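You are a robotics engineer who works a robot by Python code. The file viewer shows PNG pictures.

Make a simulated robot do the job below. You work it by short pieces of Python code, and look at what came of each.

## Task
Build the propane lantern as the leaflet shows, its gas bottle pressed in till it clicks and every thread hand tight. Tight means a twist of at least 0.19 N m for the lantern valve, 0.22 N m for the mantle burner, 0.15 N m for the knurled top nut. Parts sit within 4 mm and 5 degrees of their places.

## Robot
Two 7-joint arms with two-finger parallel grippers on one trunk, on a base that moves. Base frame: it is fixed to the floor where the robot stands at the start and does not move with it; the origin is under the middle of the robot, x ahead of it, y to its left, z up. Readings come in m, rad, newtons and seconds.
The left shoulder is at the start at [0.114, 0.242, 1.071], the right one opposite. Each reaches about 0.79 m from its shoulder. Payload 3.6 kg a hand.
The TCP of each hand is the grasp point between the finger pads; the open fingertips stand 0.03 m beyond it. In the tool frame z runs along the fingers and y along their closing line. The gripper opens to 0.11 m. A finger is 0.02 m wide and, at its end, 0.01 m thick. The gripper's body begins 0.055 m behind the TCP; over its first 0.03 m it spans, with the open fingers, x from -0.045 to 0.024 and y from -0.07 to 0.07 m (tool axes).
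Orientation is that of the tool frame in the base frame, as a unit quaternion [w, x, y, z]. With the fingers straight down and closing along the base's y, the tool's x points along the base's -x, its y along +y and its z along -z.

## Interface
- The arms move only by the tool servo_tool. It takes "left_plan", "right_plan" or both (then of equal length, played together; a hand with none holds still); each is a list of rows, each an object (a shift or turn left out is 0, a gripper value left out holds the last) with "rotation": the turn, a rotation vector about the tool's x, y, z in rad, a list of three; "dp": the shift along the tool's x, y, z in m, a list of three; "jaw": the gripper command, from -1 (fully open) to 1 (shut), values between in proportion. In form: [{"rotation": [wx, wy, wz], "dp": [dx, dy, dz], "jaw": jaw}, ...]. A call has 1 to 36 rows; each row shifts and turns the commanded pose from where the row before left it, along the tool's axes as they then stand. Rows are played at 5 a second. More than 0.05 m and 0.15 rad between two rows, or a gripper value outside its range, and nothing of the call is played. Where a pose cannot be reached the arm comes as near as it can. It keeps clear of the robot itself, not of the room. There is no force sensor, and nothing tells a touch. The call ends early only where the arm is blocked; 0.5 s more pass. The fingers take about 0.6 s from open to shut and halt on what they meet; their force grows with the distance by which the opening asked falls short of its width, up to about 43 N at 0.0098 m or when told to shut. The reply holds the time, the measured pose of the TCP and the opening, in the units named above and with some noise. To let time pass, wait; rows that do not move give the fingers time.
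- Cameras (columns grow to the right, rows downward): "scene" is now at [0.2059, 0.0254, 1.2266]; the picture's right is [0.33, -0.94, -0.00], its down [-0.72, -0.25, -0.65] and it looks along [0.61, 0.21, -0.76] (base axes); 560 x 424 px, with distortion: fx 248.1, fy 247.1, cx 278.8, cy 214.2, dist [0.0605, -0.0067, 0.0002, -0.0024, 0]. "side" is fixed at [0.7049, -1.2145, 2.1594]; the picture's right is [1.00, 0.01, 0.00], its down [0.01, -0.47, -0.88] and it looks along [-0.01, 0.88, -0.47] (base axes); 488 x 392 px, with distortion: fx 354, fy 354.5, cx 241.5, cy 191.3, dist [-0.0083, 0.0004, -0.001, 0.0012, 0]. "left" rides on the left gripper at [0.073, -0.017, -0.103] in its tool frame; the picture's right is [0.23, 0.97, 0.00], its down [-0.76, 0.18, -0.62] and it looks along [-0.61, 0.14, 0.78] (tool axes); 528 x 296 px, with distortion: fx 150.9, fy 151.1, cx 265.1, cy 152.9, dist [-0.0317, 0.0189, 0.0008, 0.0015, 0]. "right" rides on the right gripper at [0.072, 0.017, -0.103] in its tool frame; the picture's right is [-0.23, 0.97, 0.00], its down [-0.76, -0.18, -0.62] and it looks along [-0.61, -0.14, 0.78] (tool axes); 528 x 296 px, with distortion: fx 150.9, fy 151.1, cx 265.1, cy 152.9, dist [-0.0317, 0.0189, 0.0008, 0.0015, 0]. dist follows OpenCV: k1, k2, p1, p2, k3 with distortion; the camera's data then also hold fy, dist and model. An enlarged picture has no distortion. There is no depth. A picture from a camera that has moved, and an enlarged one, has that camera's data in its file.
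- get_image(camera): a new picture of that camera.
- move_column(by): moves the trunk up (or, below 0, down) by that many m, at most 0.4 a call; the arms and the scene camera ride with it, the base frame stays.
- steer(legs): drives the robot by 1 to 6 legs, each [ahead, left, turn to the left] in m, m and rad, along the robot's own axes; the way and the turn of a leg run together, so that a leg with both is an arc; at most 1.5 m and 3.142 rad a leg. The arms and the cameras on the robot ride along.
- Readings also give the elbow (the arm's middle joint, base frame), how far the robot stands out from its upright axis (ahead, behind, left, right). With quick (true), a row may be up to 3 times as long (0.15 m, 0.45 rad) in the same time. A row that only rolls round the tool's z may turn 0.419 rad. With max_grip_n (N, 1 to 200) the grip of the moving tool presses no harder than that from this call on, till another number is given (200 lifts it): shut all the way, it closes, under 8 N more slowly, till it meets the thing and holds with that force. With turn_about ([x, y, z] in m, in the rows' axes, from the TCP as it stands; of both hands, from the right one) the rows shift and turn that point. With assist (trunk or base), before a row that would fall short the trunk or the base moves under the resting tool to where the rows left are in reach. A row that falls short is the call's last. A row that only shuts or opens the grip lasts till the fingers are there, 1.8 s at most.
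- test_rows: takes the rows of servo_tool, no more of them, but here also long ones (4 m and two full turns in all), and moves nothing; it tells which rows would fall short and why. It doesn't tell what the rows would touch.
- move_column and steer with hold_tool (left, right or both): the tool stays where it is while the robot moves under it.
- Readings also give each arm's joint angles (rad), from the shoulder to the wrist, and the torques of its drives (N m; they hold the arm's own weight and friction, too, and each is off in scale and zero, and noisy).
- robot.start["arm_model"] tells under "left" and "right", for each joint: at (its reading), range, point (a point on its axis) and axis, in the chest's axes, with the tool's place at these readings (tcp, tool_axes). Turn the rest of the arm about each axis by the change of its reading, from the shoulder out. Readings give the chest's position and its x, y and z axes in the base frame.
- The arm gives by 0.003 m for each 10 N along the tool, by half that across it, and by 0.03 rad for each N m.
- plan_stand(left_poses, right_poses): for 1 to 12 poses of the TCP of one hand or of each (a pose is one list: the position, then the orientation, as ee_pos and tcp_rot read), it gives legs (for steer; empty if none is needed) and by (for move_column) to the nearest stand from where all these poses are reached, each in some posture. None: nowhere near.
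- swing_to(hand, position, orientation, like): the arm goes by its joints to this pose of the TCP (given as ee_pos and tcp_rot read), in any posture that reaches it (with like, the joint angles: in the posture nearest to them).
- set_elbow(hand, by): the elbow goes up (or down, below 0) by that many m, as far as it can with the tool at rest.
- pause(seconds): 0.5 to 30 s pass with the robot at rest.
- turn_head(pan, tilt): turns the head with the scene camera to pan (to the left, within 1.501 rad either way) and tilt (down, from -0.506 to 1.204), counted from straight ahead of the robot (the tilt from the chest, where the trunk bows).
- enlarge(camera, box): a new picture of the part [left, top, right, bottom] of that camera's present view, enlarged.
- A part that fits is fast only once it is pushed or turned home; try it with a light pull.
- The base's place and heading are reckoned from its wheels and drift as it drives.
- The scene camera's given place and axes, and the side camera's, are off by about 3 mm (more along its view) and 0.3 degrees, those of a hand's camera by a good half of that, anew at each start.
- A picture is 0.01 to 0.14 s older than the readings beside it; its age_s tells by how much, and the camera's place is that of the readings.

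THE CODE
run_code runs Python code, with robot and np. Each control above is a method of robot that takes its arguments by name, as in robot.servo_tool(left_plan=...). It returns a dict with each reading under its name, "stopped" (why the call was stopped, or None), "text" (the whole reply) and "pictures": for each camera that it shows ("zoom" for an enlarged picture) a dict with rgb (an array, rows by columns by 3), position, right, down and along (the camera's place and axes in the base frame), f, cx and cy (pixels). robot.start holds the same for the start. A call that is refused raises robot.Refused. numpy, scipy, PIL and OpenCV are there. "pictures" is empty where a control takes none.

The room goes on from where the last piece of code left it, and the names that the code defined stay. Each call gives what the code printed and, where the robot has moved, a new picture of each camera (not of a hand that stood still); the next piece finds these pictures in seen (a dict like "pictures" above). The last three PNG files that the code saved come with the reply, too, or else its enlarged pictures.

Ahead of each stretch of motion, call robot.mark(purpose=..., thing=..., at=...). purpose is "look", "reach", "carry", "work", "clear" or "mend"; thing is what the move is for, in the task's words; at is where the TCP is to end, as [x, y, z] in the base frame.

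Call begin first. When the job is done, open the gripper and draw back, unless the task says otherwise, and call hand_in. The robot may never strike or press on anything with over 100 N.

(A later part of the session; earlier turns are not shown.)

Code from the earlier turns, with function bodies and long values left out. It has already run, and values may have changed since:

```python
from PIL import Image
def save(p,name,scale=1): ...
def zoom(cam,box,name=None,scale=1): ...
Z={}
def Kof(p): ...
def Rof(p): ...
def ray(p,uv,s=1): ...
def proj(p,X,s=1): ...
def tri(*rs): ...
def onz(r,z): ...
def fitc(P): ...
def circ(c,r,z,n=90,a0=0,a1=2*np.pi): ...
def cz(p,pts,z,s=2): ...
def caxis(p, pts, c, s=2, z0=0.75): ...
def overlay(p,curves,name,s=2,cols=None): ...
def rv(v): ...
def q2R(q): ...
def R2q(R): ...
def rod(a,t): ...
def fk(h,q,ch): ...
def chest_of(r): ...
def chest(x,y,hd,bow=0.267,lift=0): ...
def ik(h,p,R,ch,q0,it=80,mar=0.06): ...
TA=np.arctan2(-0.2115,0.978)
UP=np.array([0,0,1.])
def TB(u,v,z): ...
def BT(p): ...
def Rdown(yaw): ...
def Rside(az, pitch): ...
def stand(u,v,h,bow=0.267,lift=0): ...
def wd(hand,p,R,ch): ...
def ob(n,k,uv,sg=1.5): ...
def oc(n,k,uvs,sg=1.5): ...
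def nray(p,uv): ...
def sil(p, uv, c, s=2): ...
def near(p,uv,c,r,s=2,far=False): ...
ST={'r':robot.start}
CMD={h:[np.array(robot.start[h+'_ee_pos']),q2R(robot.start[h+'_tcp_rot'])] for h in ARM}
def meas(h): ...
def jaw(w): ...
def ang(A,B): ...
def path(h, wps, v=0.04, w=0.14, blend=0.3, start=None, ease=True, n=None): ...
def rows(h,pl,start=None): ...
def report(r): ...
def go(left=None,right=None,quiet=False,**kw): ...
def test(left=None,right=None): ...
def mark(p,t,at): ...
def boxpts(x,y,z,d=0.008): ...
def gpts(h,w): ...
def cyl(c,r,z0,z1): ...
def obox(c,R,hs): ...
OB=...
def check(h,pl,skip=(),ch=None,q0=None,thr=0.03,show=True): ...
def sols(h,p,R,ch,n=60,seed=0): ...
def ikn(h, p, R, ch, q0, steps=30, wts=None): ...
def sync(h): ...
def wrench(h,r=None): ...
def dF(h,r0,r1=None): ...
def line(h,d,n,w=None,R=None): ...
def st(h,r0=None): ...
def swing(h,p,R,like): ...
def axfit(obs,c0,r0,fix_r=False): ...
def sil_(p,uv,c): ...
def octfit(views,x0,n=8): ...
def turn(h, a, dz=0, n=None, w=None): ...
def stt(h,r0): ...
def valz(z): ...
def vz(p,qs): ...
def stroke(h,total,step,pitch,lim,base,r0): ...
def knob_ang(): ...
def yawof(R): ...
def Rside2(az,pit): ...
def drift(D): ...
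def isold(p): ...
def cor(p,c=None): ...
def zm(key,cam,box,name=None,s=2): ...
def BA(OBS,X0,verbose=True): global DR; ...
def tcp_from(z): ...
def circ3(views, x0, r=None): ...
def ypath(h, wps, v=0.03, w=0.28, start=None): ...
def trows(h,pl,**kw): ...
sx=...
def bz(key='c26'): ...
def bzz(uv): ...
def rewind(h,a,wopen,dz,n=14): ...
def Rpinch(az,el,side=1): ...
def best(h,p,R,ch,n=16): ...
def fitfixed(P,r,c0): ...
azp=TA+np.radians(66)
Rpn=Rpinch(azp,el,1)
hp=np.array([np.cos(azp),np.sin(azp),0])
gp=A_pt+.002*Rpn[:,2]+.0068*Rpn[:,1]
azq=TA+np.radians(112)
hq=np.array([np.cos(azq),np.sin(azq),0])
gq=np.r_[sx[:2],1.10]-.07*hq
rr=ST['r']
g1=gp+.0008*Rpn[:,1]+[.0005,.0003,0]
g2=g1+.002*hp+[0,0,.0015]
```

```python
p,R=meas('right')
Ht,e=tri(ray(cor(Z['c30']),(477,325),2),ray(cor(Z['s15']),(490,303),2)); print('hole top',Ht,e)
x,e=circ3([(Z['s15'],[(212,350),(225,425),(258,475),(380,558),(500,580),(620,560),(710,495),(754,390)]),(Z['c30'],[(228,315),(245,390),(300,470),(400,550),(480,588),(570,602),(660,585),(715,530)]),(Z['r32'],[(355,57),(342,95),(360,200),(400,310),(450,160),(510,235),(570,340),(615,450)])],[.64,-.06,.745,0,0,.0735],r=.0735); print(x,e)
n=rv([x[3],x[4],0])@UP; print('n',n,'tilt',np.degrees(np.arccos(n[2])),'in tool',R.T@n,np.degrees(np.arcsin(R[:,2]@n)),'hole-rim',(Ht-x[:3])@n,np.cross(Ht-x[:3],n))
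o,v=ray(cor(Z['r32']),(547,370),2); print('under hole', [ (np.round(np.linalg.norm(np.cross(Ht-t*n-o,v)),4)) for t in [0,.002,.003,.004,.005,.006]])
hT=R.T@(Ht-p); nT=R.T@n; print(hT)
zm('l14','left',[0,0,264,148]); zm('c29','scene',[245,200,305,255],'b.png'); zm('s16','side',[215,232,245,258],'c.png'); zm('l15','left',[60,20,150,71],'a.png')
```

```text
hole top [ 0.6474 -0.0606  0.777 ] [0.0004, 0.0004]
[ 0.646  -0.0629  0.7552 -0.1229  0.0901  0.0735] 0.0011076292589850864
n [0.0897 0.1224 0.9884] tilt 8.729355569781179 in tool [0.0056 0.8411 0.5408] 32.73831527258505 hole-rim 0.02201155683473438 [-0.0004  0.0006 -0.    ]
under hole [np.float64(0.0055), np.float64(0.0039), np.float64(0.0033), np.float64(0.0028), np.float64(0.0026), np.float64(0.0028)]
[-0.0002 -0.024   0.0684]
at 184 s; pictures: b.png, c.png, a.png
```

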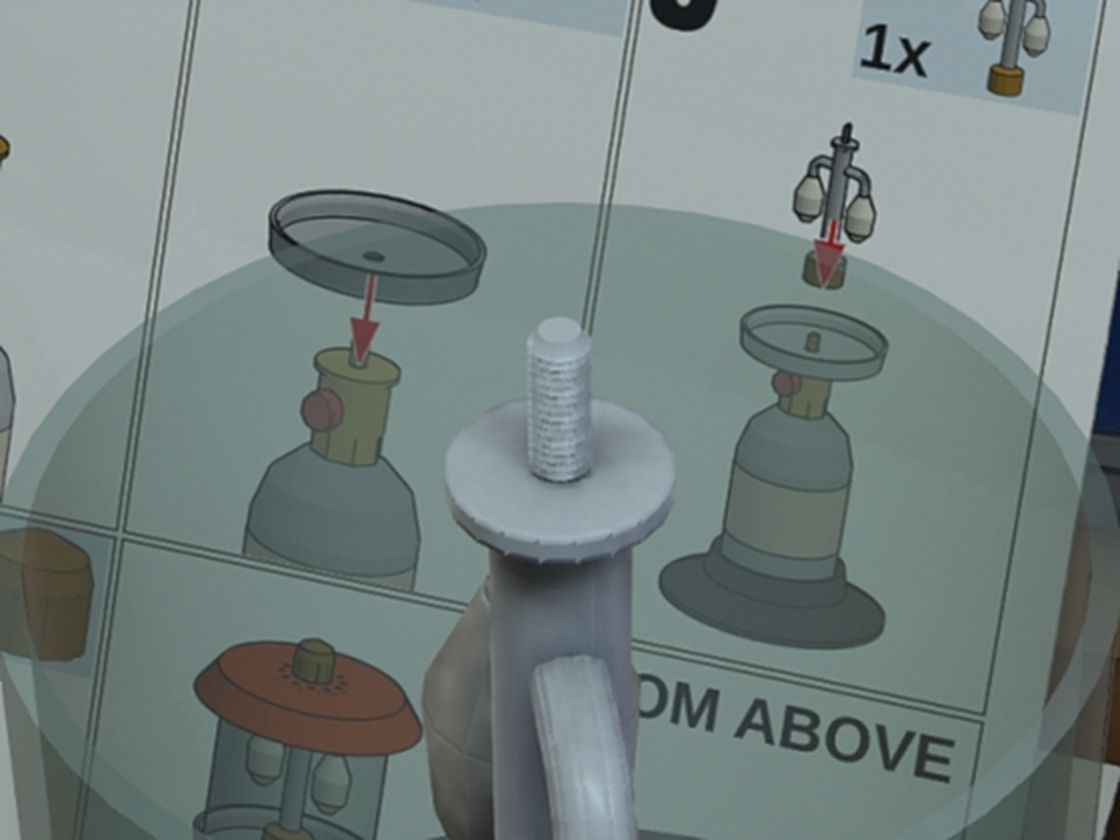

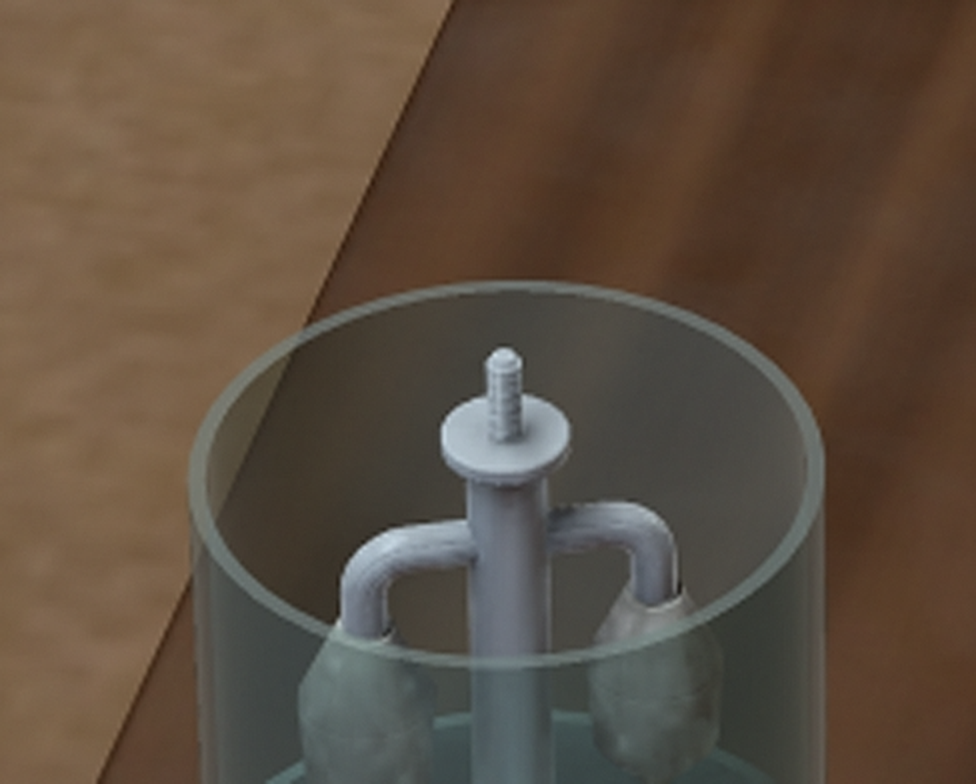

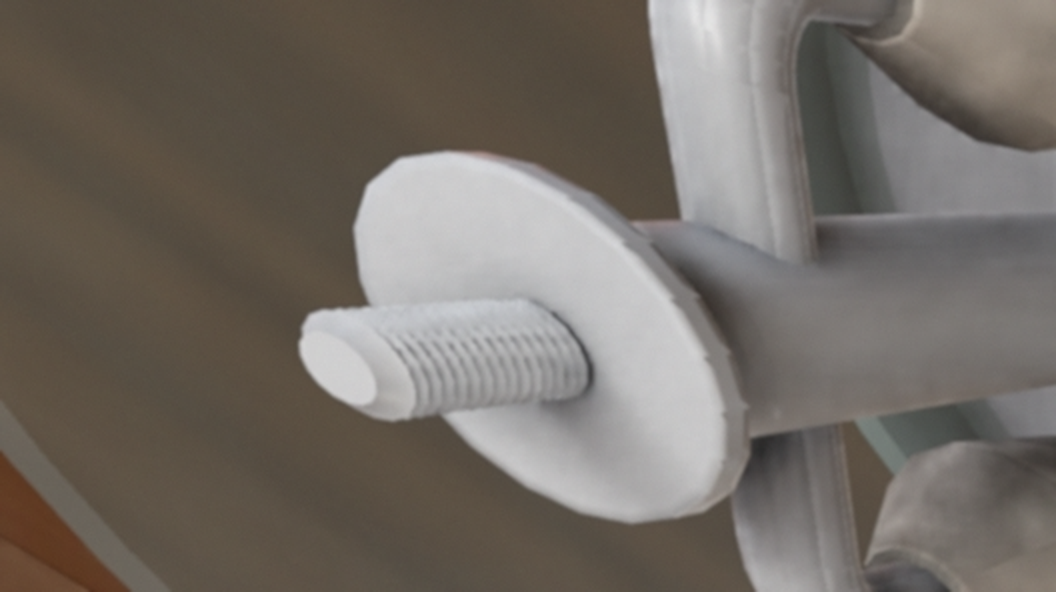

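```python
St,e=tri(ray(cor(Z['c29']),(559,329),2),ray(cor(Z['s16']),(504,356),2),ray(cor(Z['l15']),(338,367),2)); print('stud tip',St,e)
Sf,e=tri(ray(cor(Z['c29']),(560,468),2),ray(cor(Z['s16']),(506,434),2),ray(cor(Z['l15']),(540,335),2)); print('flange',Sf,e)
print('globe top',caxis(cor(Z['s16']),[(189,475),(826,475),(510,280),(510,668)],St[:2],z0=1.05))
Rq=Rpinch(azq,np.radians(25.5),1); gq=St+[0,0,.009]-Rq@hT; print(gq)
pl=path('right',[(CMD['right'][0]+[0,0,.05],None),(TB(.27,.05,.97),Rpinch(TA+np.radians(85),np.radians(28),1)),(gq-.10*hq+[0,0,.04],Rq),(gq+[0,0,.034],Rq,None,.7),(gq,Rq,None,.4)],v=.04)
Q=check('right',pl,skip=['cap'])
e1=np.cross([1,0,0],nT); e1/=np.linalg.norm(e1); e0=np.cross(nT,e1); a=np.linspace(0,2*np.pi,120); RIM=hT-.022*nT+.0735*(np.outer(np.cos(a),e0)+np.outer(np.sin(a),e1))
print({o:round(min(f(RIM@R_.T+p_).min() for p_,R_,_ in pl),3) for o,f in OB.items() if o in('leaflet','tray','globe','burnerstud','burnertop','bottle')})
r=go(right=pl)
zm('r32','right',[205,70,285,150],'a.png'); zm('c31','scene',[225,170,335,270],'b.png'); zm('l16','left',[0,0,200,112],'c.png')
```

```text
stud tip [0.6302 0.2454 1.0805] [0.0002, 0.0001, 0.0001]
flange [0.63   0.2452 1.0643] [0.0002, 0.0004, 0.0002]
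globe top {'z': np.float64(1.0572), 'r': np.float64(0.0539), 'side': np.float64(-0.0002), 'e': np.float64(0.0)}
[0.6422 0.1743 1.0817]
right 19 rows; ik err 0.0 q end [ 1.28  1.2  -1.36  2.06  0.31  0.94  2.15] elbow [ 0.5372 -0.2463  1.0496] 
  near: {('fing', 'globe'): (0.0139, 18)}
{'globe': np.float64(0.014), 'tray': np.float64(0.07), 'leaflet': np.float64(0.168), 'bottle': np.float64(0.128), 'burnertop': np.float64(0.034), 'burnerstud': np.float64(0.018)}
left pos [0.6167 0.3855 1.1037] err mm [ 1.7  0.5 -1.3] rot err [-0.001  0.006 -0.005] w 0.0293 
   q [2.391, 0.298, -1.817, 1.529, 2.754, -1.892, 1.789] tau [13.98, 2.01, 5.67, -3.81, 0.06, 0.12, -0.13] elbow [0.4039, 0.5849, 1.2823]
right pos [0.6423 0.1741 1.0812] err mm [ 0.1 -0.2 -0.5] rot err [0.001 0.    0.002] w 0.0111 
   q [1.229, 1.199, -1.311, 2.056, 0.274, 0.949, 2.157] tau [10.04, 4.44, 7.13, 2.56, 0.91, 0.81, 0.03] elbow [0.533, -0.2476, 1.0428]
t 188.5 stopped None chest [0.2389, 0.2059, 1.1205] base [0.1626, 0.1838, 0.31]
at 189 s; pictures: scene, right, side, a.png, b.png, c.png
```

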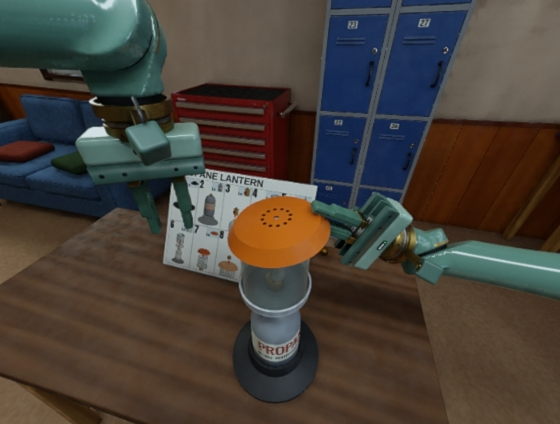

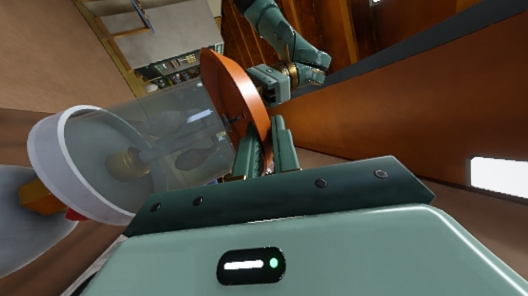

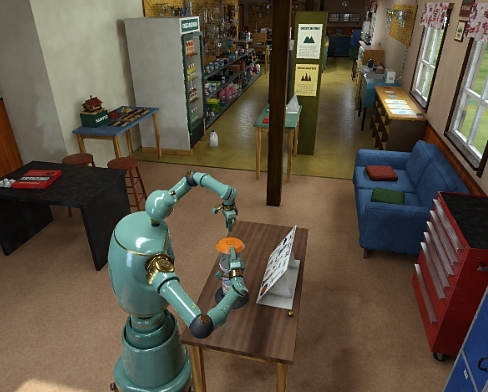

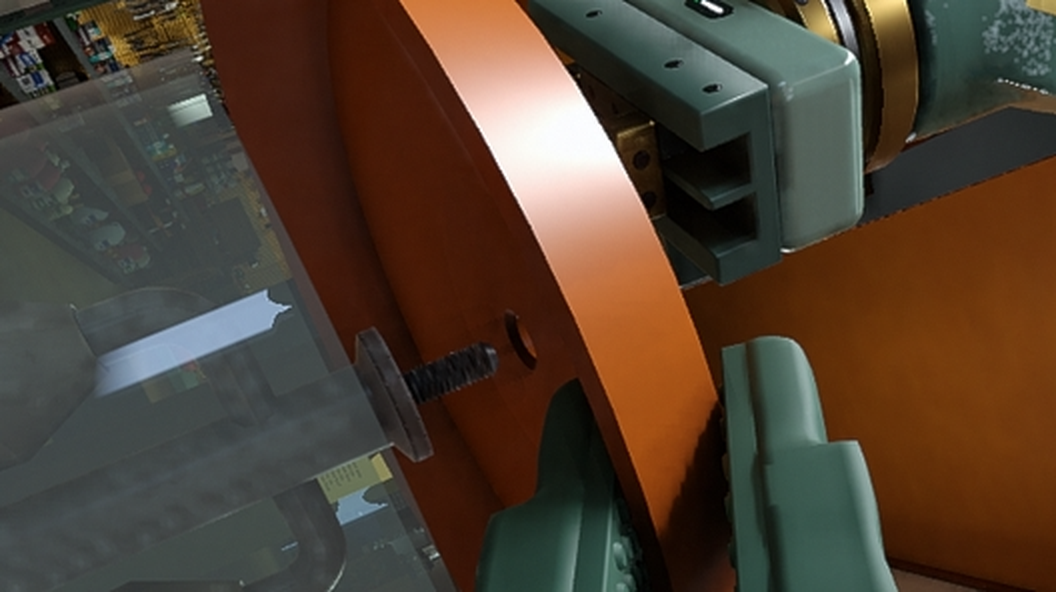

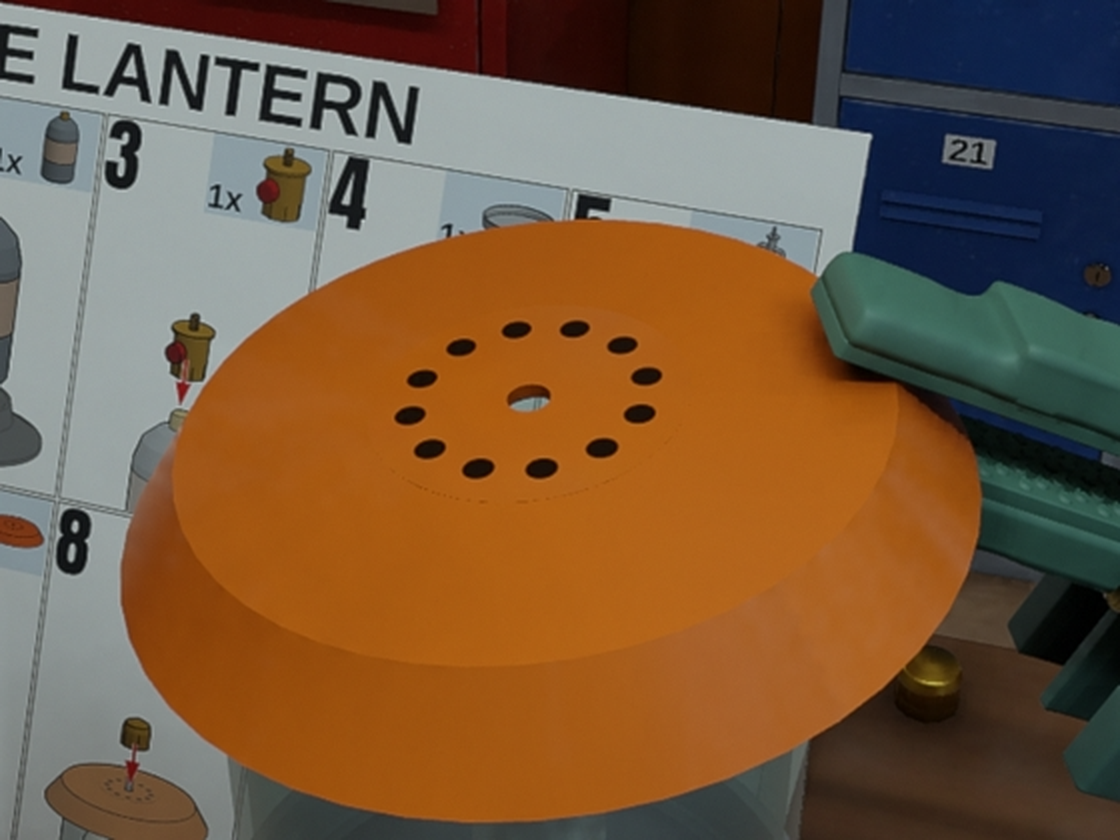

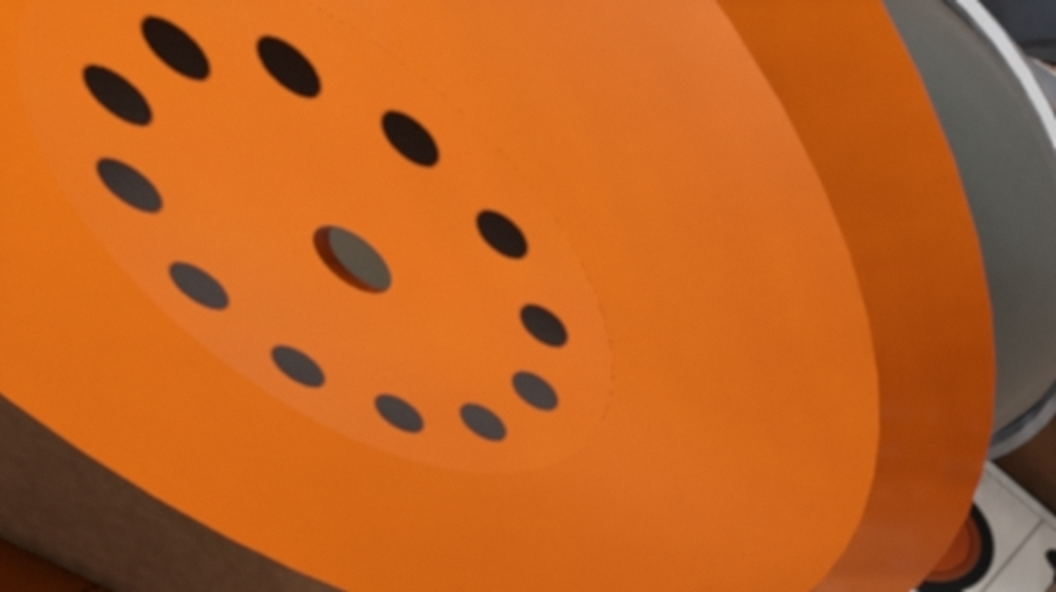

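```python
import inspect
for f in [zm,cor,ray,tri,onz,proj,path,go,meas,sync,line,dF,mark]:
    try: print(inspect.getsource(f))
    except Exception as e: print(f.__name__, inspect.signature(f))
r1=ray(cor(Z['c31']),(529,398),2); r2=ray(cor(Z['l16']),(352,259),2)
print(r1,r2)
print(tri([r1,r2]) if True else None)
print(St, CMD['right'][0], CMD['right'][0]+Rq@hT)
```

```text
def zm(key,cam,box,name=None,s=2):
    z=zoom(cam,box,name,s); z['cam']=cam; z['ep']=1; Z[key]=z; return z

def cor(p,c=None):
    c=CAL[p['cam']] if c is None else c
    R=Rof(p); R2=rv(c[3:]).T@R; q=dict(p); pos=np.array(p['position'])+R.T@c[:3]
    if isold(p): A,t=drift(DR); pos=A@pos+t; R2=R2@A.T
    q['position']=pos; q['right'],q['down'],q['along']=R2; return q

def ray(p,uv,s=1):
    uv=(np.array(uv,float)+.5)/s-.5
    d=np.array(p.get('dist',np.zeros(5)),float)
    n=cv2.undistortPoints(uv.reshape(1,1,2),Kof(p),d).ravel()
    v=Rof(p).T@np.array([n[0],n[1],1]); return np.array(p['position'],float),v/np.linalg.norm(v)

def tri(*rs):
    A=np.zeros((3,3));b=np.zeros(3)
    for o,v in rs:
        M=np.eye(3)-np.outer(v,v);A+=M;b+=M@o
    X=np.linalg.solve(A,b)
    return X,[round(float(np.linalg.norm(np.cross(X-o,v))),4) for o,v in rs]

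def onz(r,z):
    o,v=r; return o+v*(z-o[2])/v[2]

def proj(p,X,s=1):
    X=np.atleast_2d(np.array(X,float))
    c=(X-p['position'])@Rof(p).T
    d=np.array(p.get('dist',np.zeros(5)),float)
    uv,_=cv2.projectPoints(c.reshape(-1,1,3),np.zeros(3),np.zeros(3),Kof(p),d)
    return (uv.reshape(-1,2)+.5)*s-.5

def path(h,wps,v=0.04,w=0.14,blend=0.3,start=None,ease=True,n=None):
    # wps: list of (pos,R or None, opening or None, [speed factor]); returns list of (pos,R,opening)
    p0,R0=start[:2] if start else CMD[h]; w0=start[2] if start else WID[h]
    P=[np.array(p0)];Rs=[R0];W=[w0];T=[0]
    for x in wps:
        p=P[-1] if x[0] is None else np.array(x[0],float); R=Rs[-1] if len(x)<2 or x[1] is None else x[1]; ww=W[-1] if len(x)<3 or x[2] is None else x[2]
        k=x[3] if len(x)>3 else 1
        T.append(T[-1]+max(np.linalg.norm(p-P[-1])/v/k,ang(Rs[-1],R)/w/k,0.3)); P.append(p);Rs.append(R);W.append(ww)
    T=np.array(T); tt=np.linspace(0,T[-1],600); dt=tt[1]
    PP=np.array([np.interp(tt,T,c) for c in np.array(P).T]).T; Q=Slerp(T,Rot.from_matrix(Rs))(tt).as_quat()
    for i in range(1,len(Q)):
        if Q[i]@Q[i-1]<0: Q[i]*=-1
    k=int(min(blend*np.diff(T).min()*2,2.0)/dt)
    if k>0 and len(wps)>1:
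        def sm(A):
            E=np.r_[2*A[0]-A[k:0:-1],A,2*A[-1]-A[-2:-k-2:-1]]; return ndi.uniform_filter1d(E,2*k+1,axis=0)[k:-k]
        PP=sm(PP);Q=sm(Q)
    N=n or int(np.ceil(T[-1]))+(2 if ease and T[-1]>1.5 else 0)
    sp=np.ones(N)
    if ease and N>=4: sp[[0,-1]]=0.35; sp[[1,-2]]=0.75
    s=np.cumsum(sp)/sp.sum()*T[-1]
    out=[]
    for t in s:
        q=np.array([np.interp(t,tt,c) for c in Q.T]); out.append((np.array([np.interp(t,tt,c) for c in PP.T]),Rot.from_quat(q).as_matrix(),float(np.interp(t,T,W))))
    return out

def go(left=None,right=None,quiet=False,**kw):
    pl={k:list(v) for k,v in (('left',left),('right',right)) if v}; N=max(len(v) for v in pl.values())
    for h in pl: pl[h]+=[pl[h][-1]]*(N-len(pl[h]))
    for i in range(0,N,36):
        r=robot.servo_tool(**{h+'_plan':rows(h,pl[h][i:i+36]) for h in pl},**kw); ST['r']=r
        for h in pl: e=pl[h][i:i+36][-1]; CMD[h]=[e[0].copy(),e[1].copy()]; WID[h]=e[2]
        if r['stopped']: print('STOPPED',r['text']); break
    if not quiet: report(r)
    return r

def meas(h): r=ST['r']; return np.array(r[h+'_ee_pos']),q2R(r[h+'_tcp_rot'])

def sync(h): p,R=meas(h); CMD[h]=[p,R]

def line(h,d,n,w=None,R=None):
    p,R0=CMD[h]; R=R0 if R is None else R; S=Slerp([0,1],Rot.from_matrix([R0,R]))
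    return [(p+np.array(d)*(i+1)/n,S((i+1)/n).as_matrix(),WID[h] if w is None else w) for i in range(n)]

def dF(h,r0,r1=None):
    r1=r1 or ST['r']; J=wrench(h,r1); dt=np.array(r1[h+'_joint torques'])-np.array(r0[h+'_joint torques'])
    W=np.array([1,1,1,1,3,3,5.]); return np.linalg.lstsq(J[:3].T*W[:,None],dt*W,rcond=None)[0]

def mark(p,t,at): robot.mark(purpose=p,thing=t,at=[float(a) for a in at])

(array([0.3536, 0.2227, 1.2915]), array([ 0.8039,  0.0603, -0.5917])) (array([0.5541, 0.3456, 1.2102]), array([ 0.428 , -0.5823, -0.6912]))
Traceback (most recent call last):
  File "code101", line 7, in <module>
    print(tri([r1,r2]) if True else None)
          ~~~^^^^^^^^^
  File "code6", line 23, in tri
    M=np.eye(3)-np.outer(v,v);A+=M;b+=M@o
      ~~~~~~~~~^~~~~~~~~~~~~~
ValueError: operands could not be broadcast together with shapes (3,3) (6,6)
at 189 s; pictures: none, as the robot has not moved
```

```python
H,e=tri(r1,r2); print(H,e)
print('St',St,'CMD',CMD['right'][0],'nominal hole',CMD['right'][0]+Rq@hT)
r3=ray(cor(Z['r32']),(521,340),2); r4=ray(cor(Z['r32']),(494,356),2)
print('hole under',near(r3,H) if 0 else np.cross(H-r3[0],r3[1]), 'stud',np.cross(St-r4[0],r4[1]))
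print(proj(cor(Z['r32']),[St,H,H-0.0025*Rq@nT*np.sign((Rq@nT)[2]),St+[0,0,0.006]],2))
print(proj(cor(Z['c31']),[St,H],2),proj(cor(Z['l16']),[St,H],2))
for k,n in (('r32','a.png'),('c31','b.png'),('l16','c.png')):
    im=Image.fromarray(Z[k]['rgb']); im=im.resize((im.width*2,im.height*2),Image.LANCZOS); im.save(n)
```

```text
[0.6293 0.2433 1.0887] [0.0001, 0.0001]
St [0.6302 0.2454 1.0805] CMD [0.6422 0.1743 1.0817] nominal hole [0.6302 0.2454 1.0895]
hole under [-0.0046  0.001  -0.0001] stud [-0.0013  0.0003 -0.0003]
[[500.8884 351.0512]
 [547.1329 328.4732]
 [534.0173 334.7962]
 [534.0814 337.3254]]
[[517.6669 432.9035]
 [529.2115 397.6045]] [[430.6405 270.9828]
 [352.6843 258.8084]]
at 189 s; pictures: a.png, b.png, c.png
```

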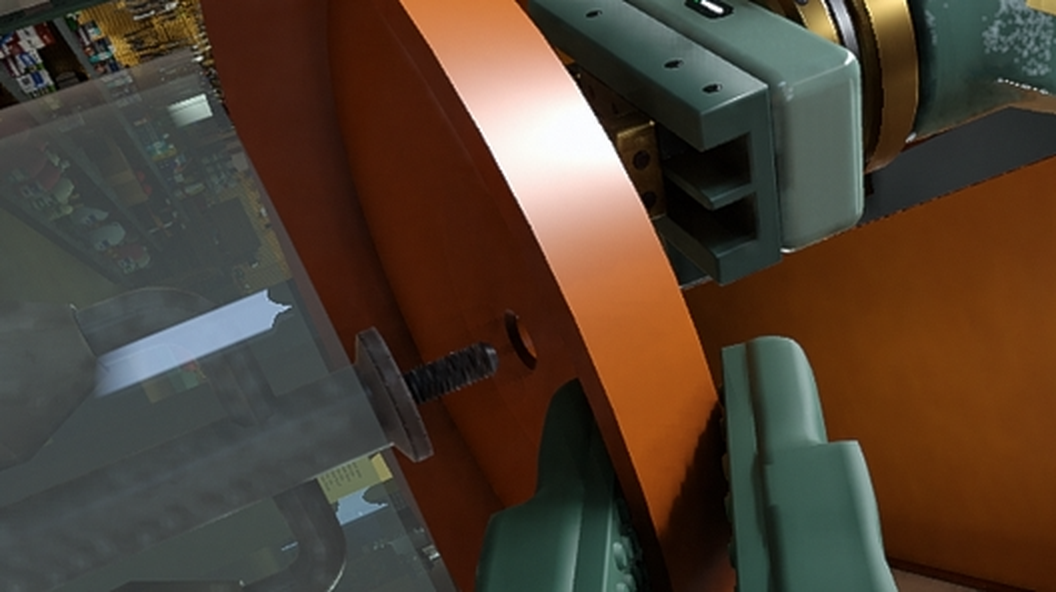

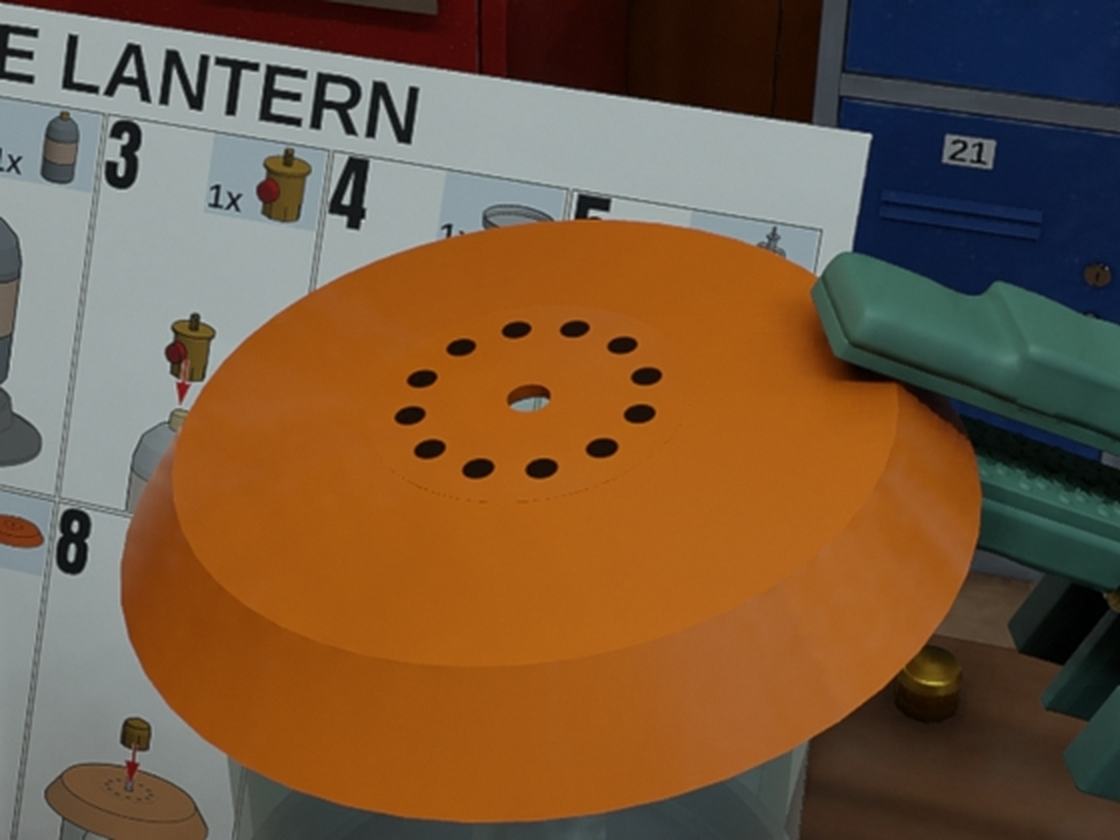

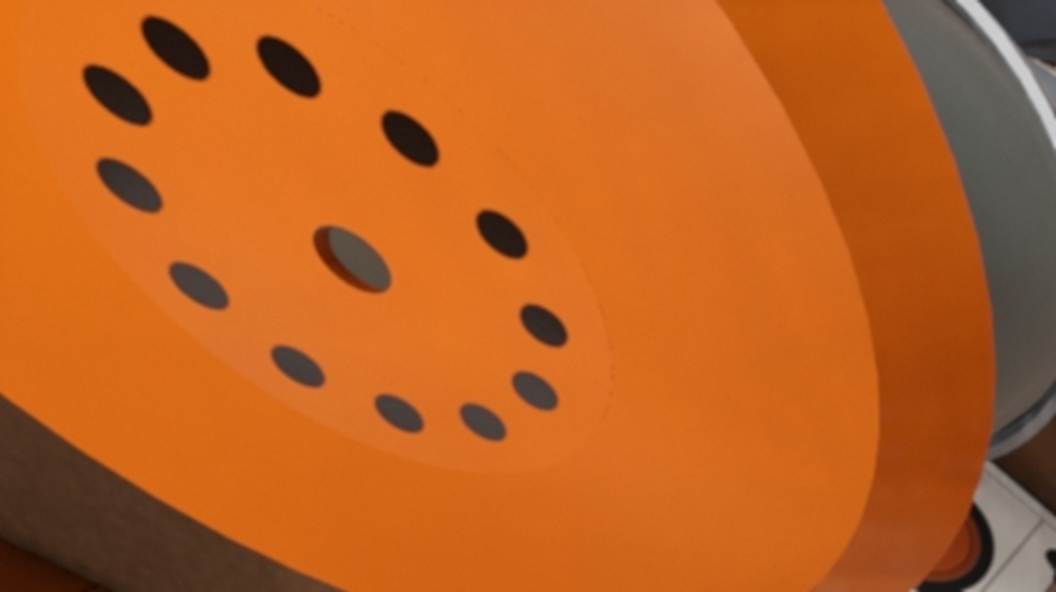

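```python
for k in list(Z)[-14:]: print(k,Z[k]['cam'],np.round(Z[k]['position'],4),np.round(Z[k]['along'],4))
print(hq, Rq, Rq@nT)
c=cor(Z['r32']); print(c['position'],c['right'],c['down'],c['along'])
for d in np.eye(3): print(d, proj(c,[St+0.001*d],2)-proj(c,[St],2))
```

```text
c29 scene [0.3576 0.223  1.2885] [ 0.813   0.0534 -0.5798]
r26 right [0.7023 0.042  0.9901] [ 0.2659  0.562  -0.7832]
c30 scene [0.3576 0.223  1.2885] [ 0.813   0.0534 -0.5798]
r27 right [ 0.6279 -0.0556  0.8608] [ 0.4917  0.3817 -0.7826]
r28 right [ 0.4529 -0.2048  0.6957] [0.9519 0.2763 0.1323]
s15 side [ 0.7049 -1.2145  2.1594] [-0.0095  0.8838 -0.4678]
r29 right [ 0.4799 -0.1654  0.7087] [0.9528 0.2729 0.1331]
r30 right [ 0.4819 -0.1625  0.71  ] [0.952  0.2719 0.1403]
r31 right [ 0.4857 -0.1573  0.7436] [0.946  0.2659 0.1855]
r32 right [0.589  0.0616 1.0504] [0.4666 0.8588 0.2116]
s16 side [ 0.7049 -1.2145  2.1594] [-0.0095  0.8838 -0.4678]
l15 left [0.5551 0.3445 1.208 ] [ 0.5185  0.3375 -0.7856]
c31 scene [0.3576 0.2232 1.2886] [ 0.8129  0.0534 -0.5799]
l16 left [0.5552 0.3447 1.2079] [ 0.5184  0.3374 -0.7857]
[-0.1702  0.9854  0.    ] [[-0.9854  0.0733 -0.1536]
 [-0.1702 -0.4242  0.8894]
 [ 0.      0.9026  0.4305]] [-0.027   0.1232  0.992 ]
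[0.5901 0.064  1.0497] [ 0.2938 -0.375   0.8792] [ 0.8339 -0.3491 -0.4275] [0.4673 0.8588 0.2101]
[1. 0. 0.] [[2.2455 5.7511]]
[0. 1. 0.] [[-1.4383 -0.8792]]
[0. 0. 1.] [[ 5.5643 -2.3009]]
at 189 s; pictures: none, as the robot has not moved
```

```python
p0=CMD['right'][0].copy()
mark('carry','cap',p0+[0.0011,0.002,-0.016])
r=go(right=line('right',[0.0011,0.002,-0.0035],2)); rfree=r
def sbox(z):
    return z
print([ (k,Z[k].get('box')) for k in ('r32','c31','l16')])
pp=cor({**robot.get_image(camera='right')['pictures']['right'],'cam':'right','ep':1})
u=proj(pp,[St])[0]; print(u)
zm('r33','right',[int(u[0]-44),int(u[1]-25),int(u[0]+44),int(u[1]+25)],'a.png')
pp=cor({**robot.get_image(camera='scene')['pictures']['scene'],'cam':'scene','ep':1})
u=proj(pp,[St])[0]; print(u)
zm('c32','scene',[int(u[0]-47),int(u[1]-35),int(u[0]+47),int(u[1]+35)],'b.png')
pp=cor({**robot.get_image(camera='left')['pictures']['left'],'cam':'left','ep':1})
u=proj(pp,[St])[0]; print(u)
zm('l17','left',[int(u[0]-44),max(0,int(u[1]-25)),int(u[0]+44),int(u[1]+25)],'c.png')
for k in ('r33','c32','l17'): print(k,proj(cor(Z[k]),[St,St+[0,0,0.0047]],2))
```

```text
left pos [0.6167 0.3855 1.1037] err mm [ 1.7  0.5 -1.3] rot err [-0.001  0.006 -0.005] w 0.0293 
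   q [2.391, 0.298, -1.817, 1.529, 2.754, -1.892, 1.789] tau [14.22, 1.57, 5.67, -3.73, 0.04, 0.14, -0.12] elbow [0.4039, 0.5849, 1.2823]
right pos [0.6434 0.1756 1.0779] err mm [ 0.1 -0.7 -0.3] rot err [0.001 0.    0.002] w 0.0111 
   q [1.225, 1.189, -1.312, 2.047, 0.271, 0.951, 2.152] tau [9.66, 4.51, 7.65, 2.82, 0.92, 0.85, -0.02] elbow [0.5342, -0.2429, 1.0443]
t 189.2 stopped None chest [0.2389, 0.2059, 1.1205] base [0.1626, 0.1838, 0.31]
[('r32', None), ('c31', None), ('l16', None)]
[243.8947 115.4551]
[274.9768 221.4309]
[87.6431 50.9709]
r33 [[541.8676 304.6487]
 [583.7683 287.2001]]
c32 [[570.6614 425.9804]
 [570.4219 393.9041]]
l17 [[514.7427 304.7518]
 [443.996  311.6313]]
at 189 s; pictures: scene, right, side, a.png, b.png, c.png
```

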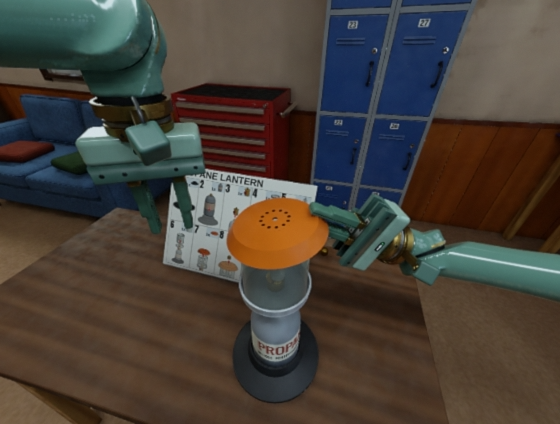

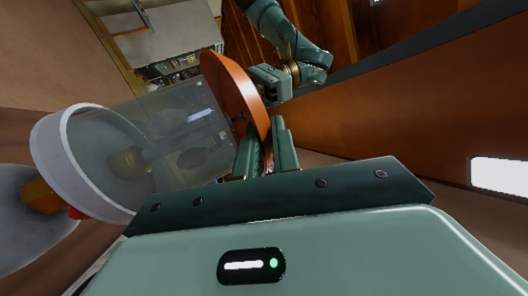

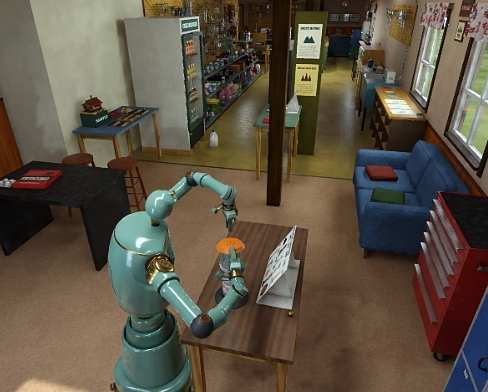

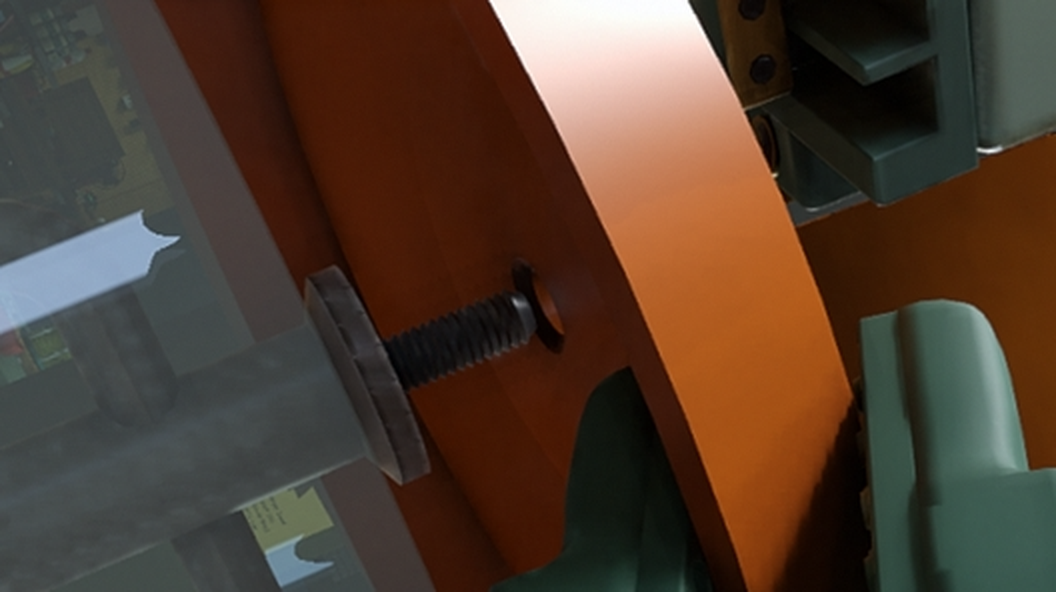

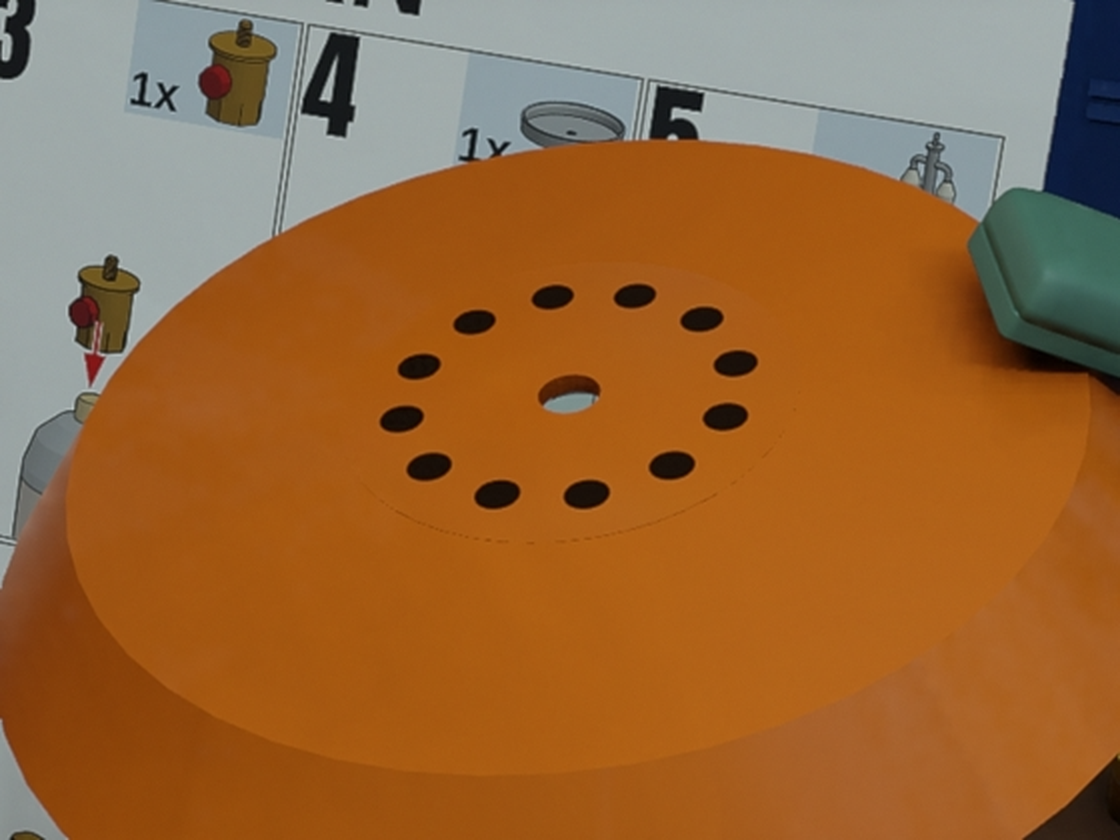

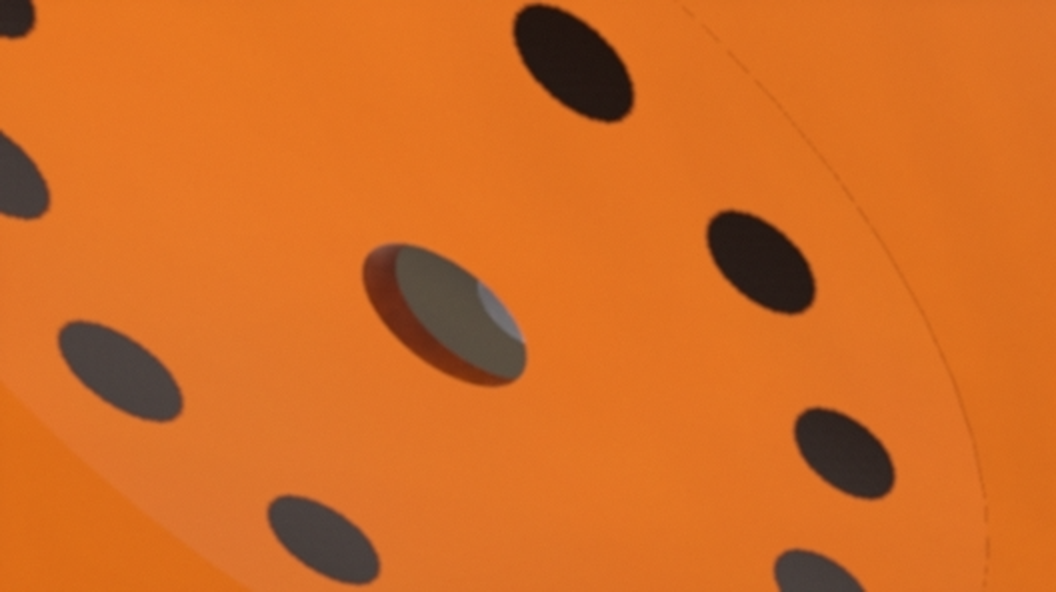

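```python
r=go(right=line('right',[0,0,-0.009],4))
print(dF('right',rfree))
zm('r34','right',[170,80,302,154],'a.png')
zm('c33','scene',[200,170,340,275],'b.png')
zm('l18','left',[43,26,131,76],'c.png')
```

```text
left pos [0.6167 0.3855 1.1037] err mm [ 1.7  0.5 -1.3] rot err [-0.001  0.006 -0.005] w 0.0293 
   q [2.391, 0.298, -1.817, 1.529, 2.754, -1.892, 1.789] tau [14.09, 1.81, 5.63, -3.72, 0.05, 0.14, -0.12] elbow [0.4039, 0.5849, 1.2823]
right pos [0.6438 0.1759 1.0695] err mm [ 0.5 -0.4  0.3] rot err [ 0.002 -0.003  0.001] w 0.0111 
   q [1.208, 1.182, -1.318, 2.035, 0.257, 0.967, 2.135] tau [9.52, 4.65, 7.55, 3.06, 0.82, 0.92, -0.05] elbow [0.5358, -0.2411, 1.0397]
t 190.5 stopped None chest [0.2389, 0.2059, 1.1206] base [0.1626, 0.1838, 0.31]
[-0.829  -0.7751 -0.301 ]
at 190 s; pictures: scene, right, side, a.png, b.png, c.png
```

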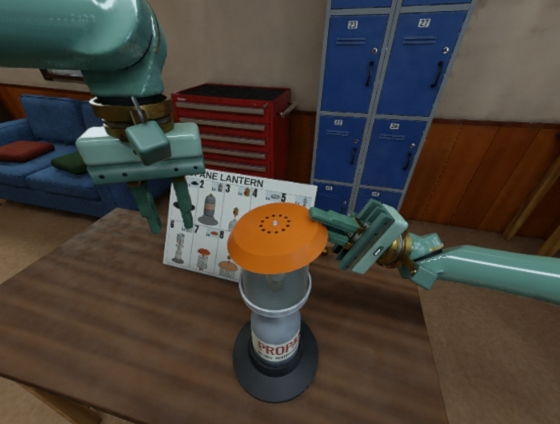

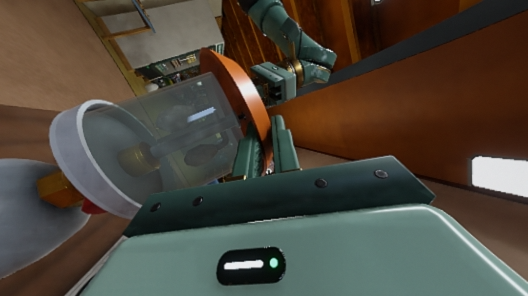

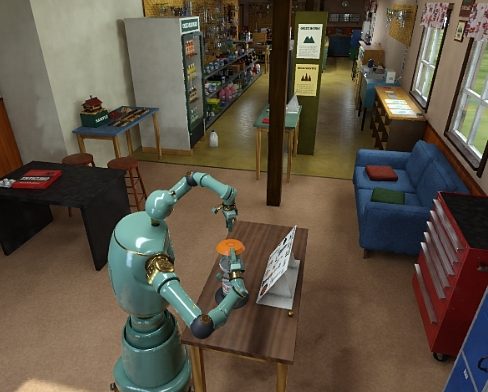

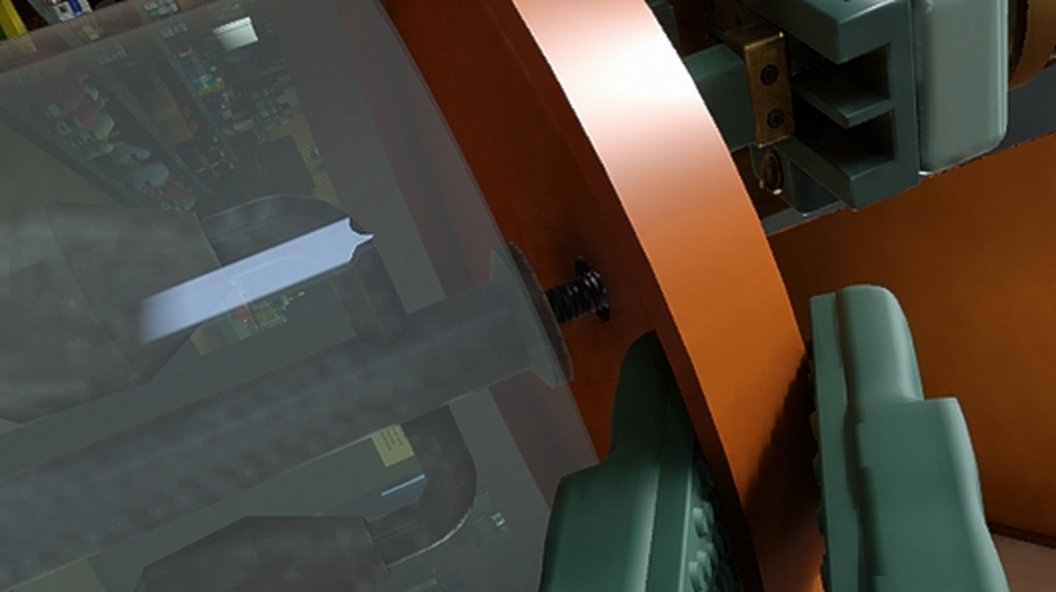

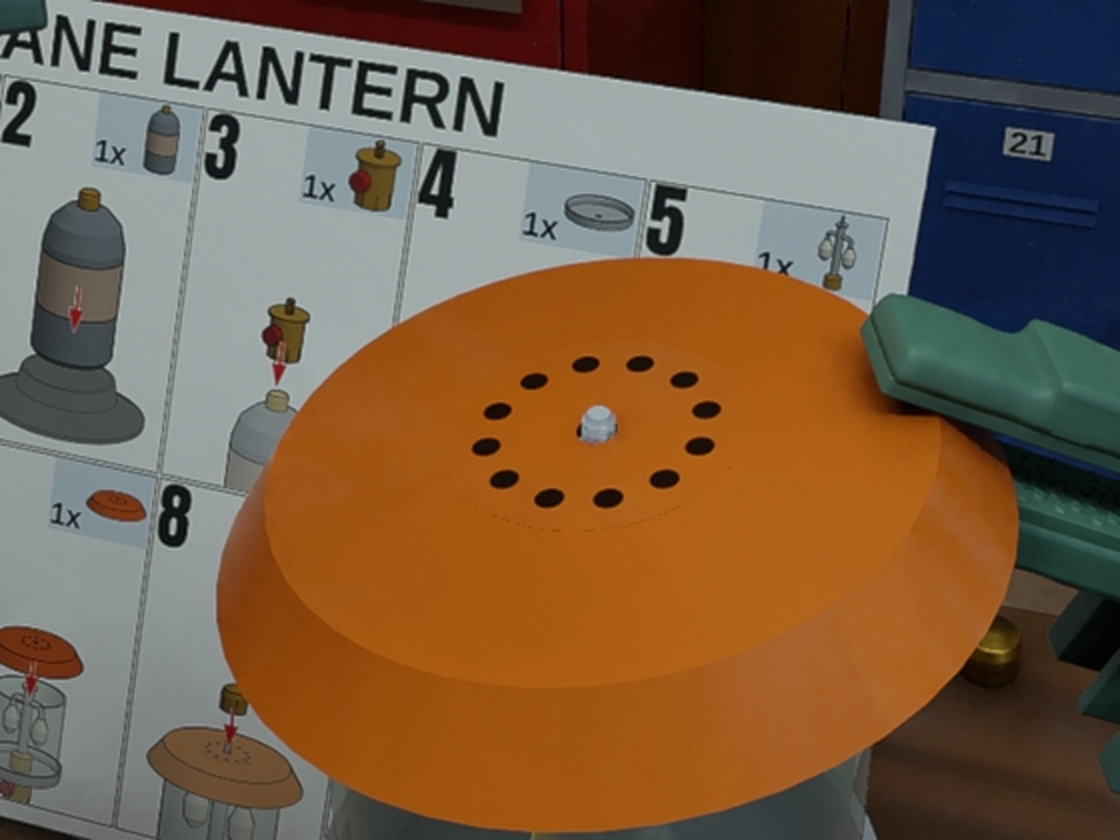

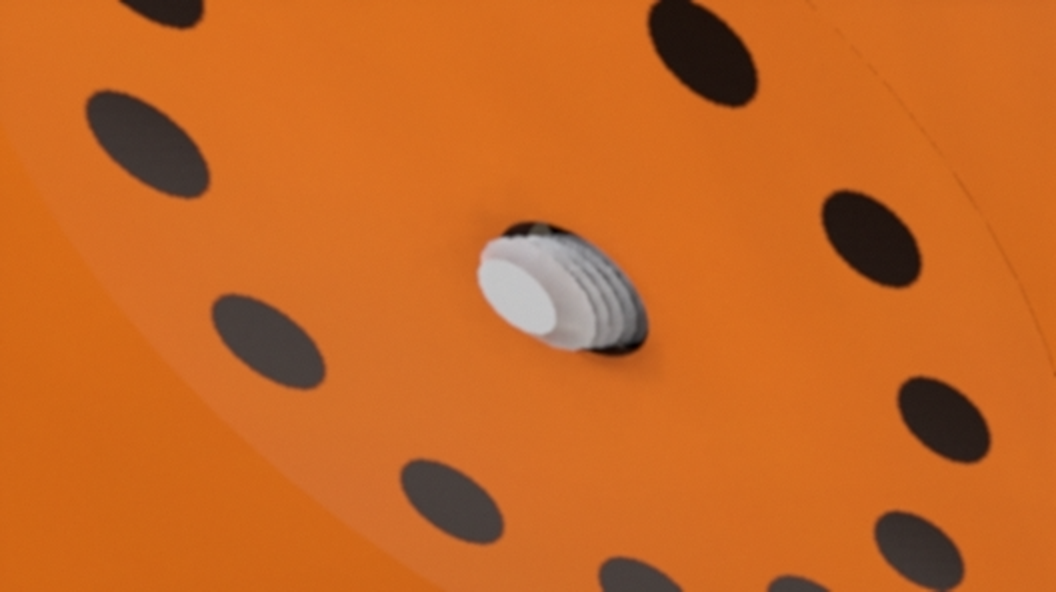

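```python
p0=CMD['right'][0].copy(); Y=Rq[:,1]; Zt=Rq[:,2]; dn=np.array([0,0,-1.])
seq=[(0.015,0.0027,0,0),(0.0185,0.0047,0,0),(0.022,0.0065,0.002,0),(0.0255,0.0077,0.006,0),(0.0255,0.0075,0.012,0),(0.0255,0.0072,0.018,0),(0.0255,0.0072,0.022,0.001),
     (0.0255,0.0072,0.0235,0.005),(0.0255,0.0072,0.024,0.010),(0.0255,0.0072,0.024,0.015),(0.0255,0.0072,0.024,0.020),(0.0255,0.0072,0.025,0.024)]
pl=[(p0+Y*y-Zt*z+dn*d,Rq,w) for w,y,z,d in seq]
for p,R,w in pl:
    out=[]
    for yy,zz in ((-w/2,0.03),(-w/2-0.01,0.03),(-w/2-0.0155,0.01),(w/2,0.03)):
        X=p+R@np.array([0,yy,zz]); out.append((round(float(np.linalg.norm(X[:2]-sx[:2])),4),round(float(X[2]),4)))
    print(out)
mark('clear','cap',pl[-1][0])
r=go(right=pl)
print(dF('right',rfree))
zm('r35','right',[170,60,320,160],'a.png')
zm('c34','scene',[200,170,380,305],'b.png')
zm('l19','left',[0,0,200,112],'c.png')
```

```text
[(0.0412, 1.0778), (0.0369, 1.0688), (0.0525, 1.0552), (0.0476, 1.0914)]
[(0.0413, 1.078), (0.037, 1.069), (0.0527, 1.0554), (0.0492, 1.0947)]
[(0.0431, 1.0772), (0.0388, 1.0682), (0.0545, 1.0546), (0.0526, 1.0971)]
[(0.0465, 1.075), (0.0422, 1.066), (0.0579, 1.0524), (0.0575, 1.098)]
[(0.0518, 1.0722), (0.0475, 1.0632), (0.0632, 1.0496), (0.0628, 1.0953)]
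[(0.0571, 1.0694), (0.0528, 1.0604), (0.0685, 1.0468), (0.0681, 1.0924)]
[(0.0607, 1.0667), (0.0564, 1.0576), (0.0721, 1.0441), (0.0717, 1.0897)]
[(0.0621, 1.062), (0.0578, 1.053), (0.0734, 1.0394), (0.073, 1.085)]
[(0.0625, 1.0568), (0.0582, 1.0478), (0.0739, 1.0342), (0.0735, 1.0798)]
[(0.0625, 1.0518), (0.0582, 1.0428), (0.0739, 1.0292), (0.0735, 1.0748)]
[(0.0625, 1.0468), (0.0582, 1.0378), (0.0739, 1.0242), (0.0735, 1.0698)]
[(0.0634, 1.0424), (0.0591, 1.0334), (0.0748, 1.0198), (0.0744, 1.0654)]
left pos [0.6167 0.3854 1.1037] err mm [ 1.7  0.4 -1.3] rot err [-0.001  0.006 -0.005] w 0.0293 
   q [2.391, 0.298, -1.817, 1.529, 2.754, -1.892, 1.789] tau [14.15, 1.72, 5.66, -3.77, 0.07, 0.1, -0.12] elbow [0.4039, 0.5849, 1.2823]
right pos [0.6483 0.1494 1.0394] err mm [ 0.6 -1.6 -1.6] rot err [-0.001  0.002  0.001] w 0.0262 
   q [1.145, 1.22, -1.335, 1.977, 0.178, 1.107, 2.084] tau [9.71, 6.43, 7.12, 2.44, 0.76, 0.73, -0.03] elbow [0.5242, -0.2529, 1.0368]
t 193.2 stopped None chest [0.2388, 0.2058, 1.1205] base [0.1626, 0.1838, 0.31]
[ 0.1547 -3.8661 -1.7802]
at 193 s; pictures: scene, right, side, a.png, b.png, c.png
```

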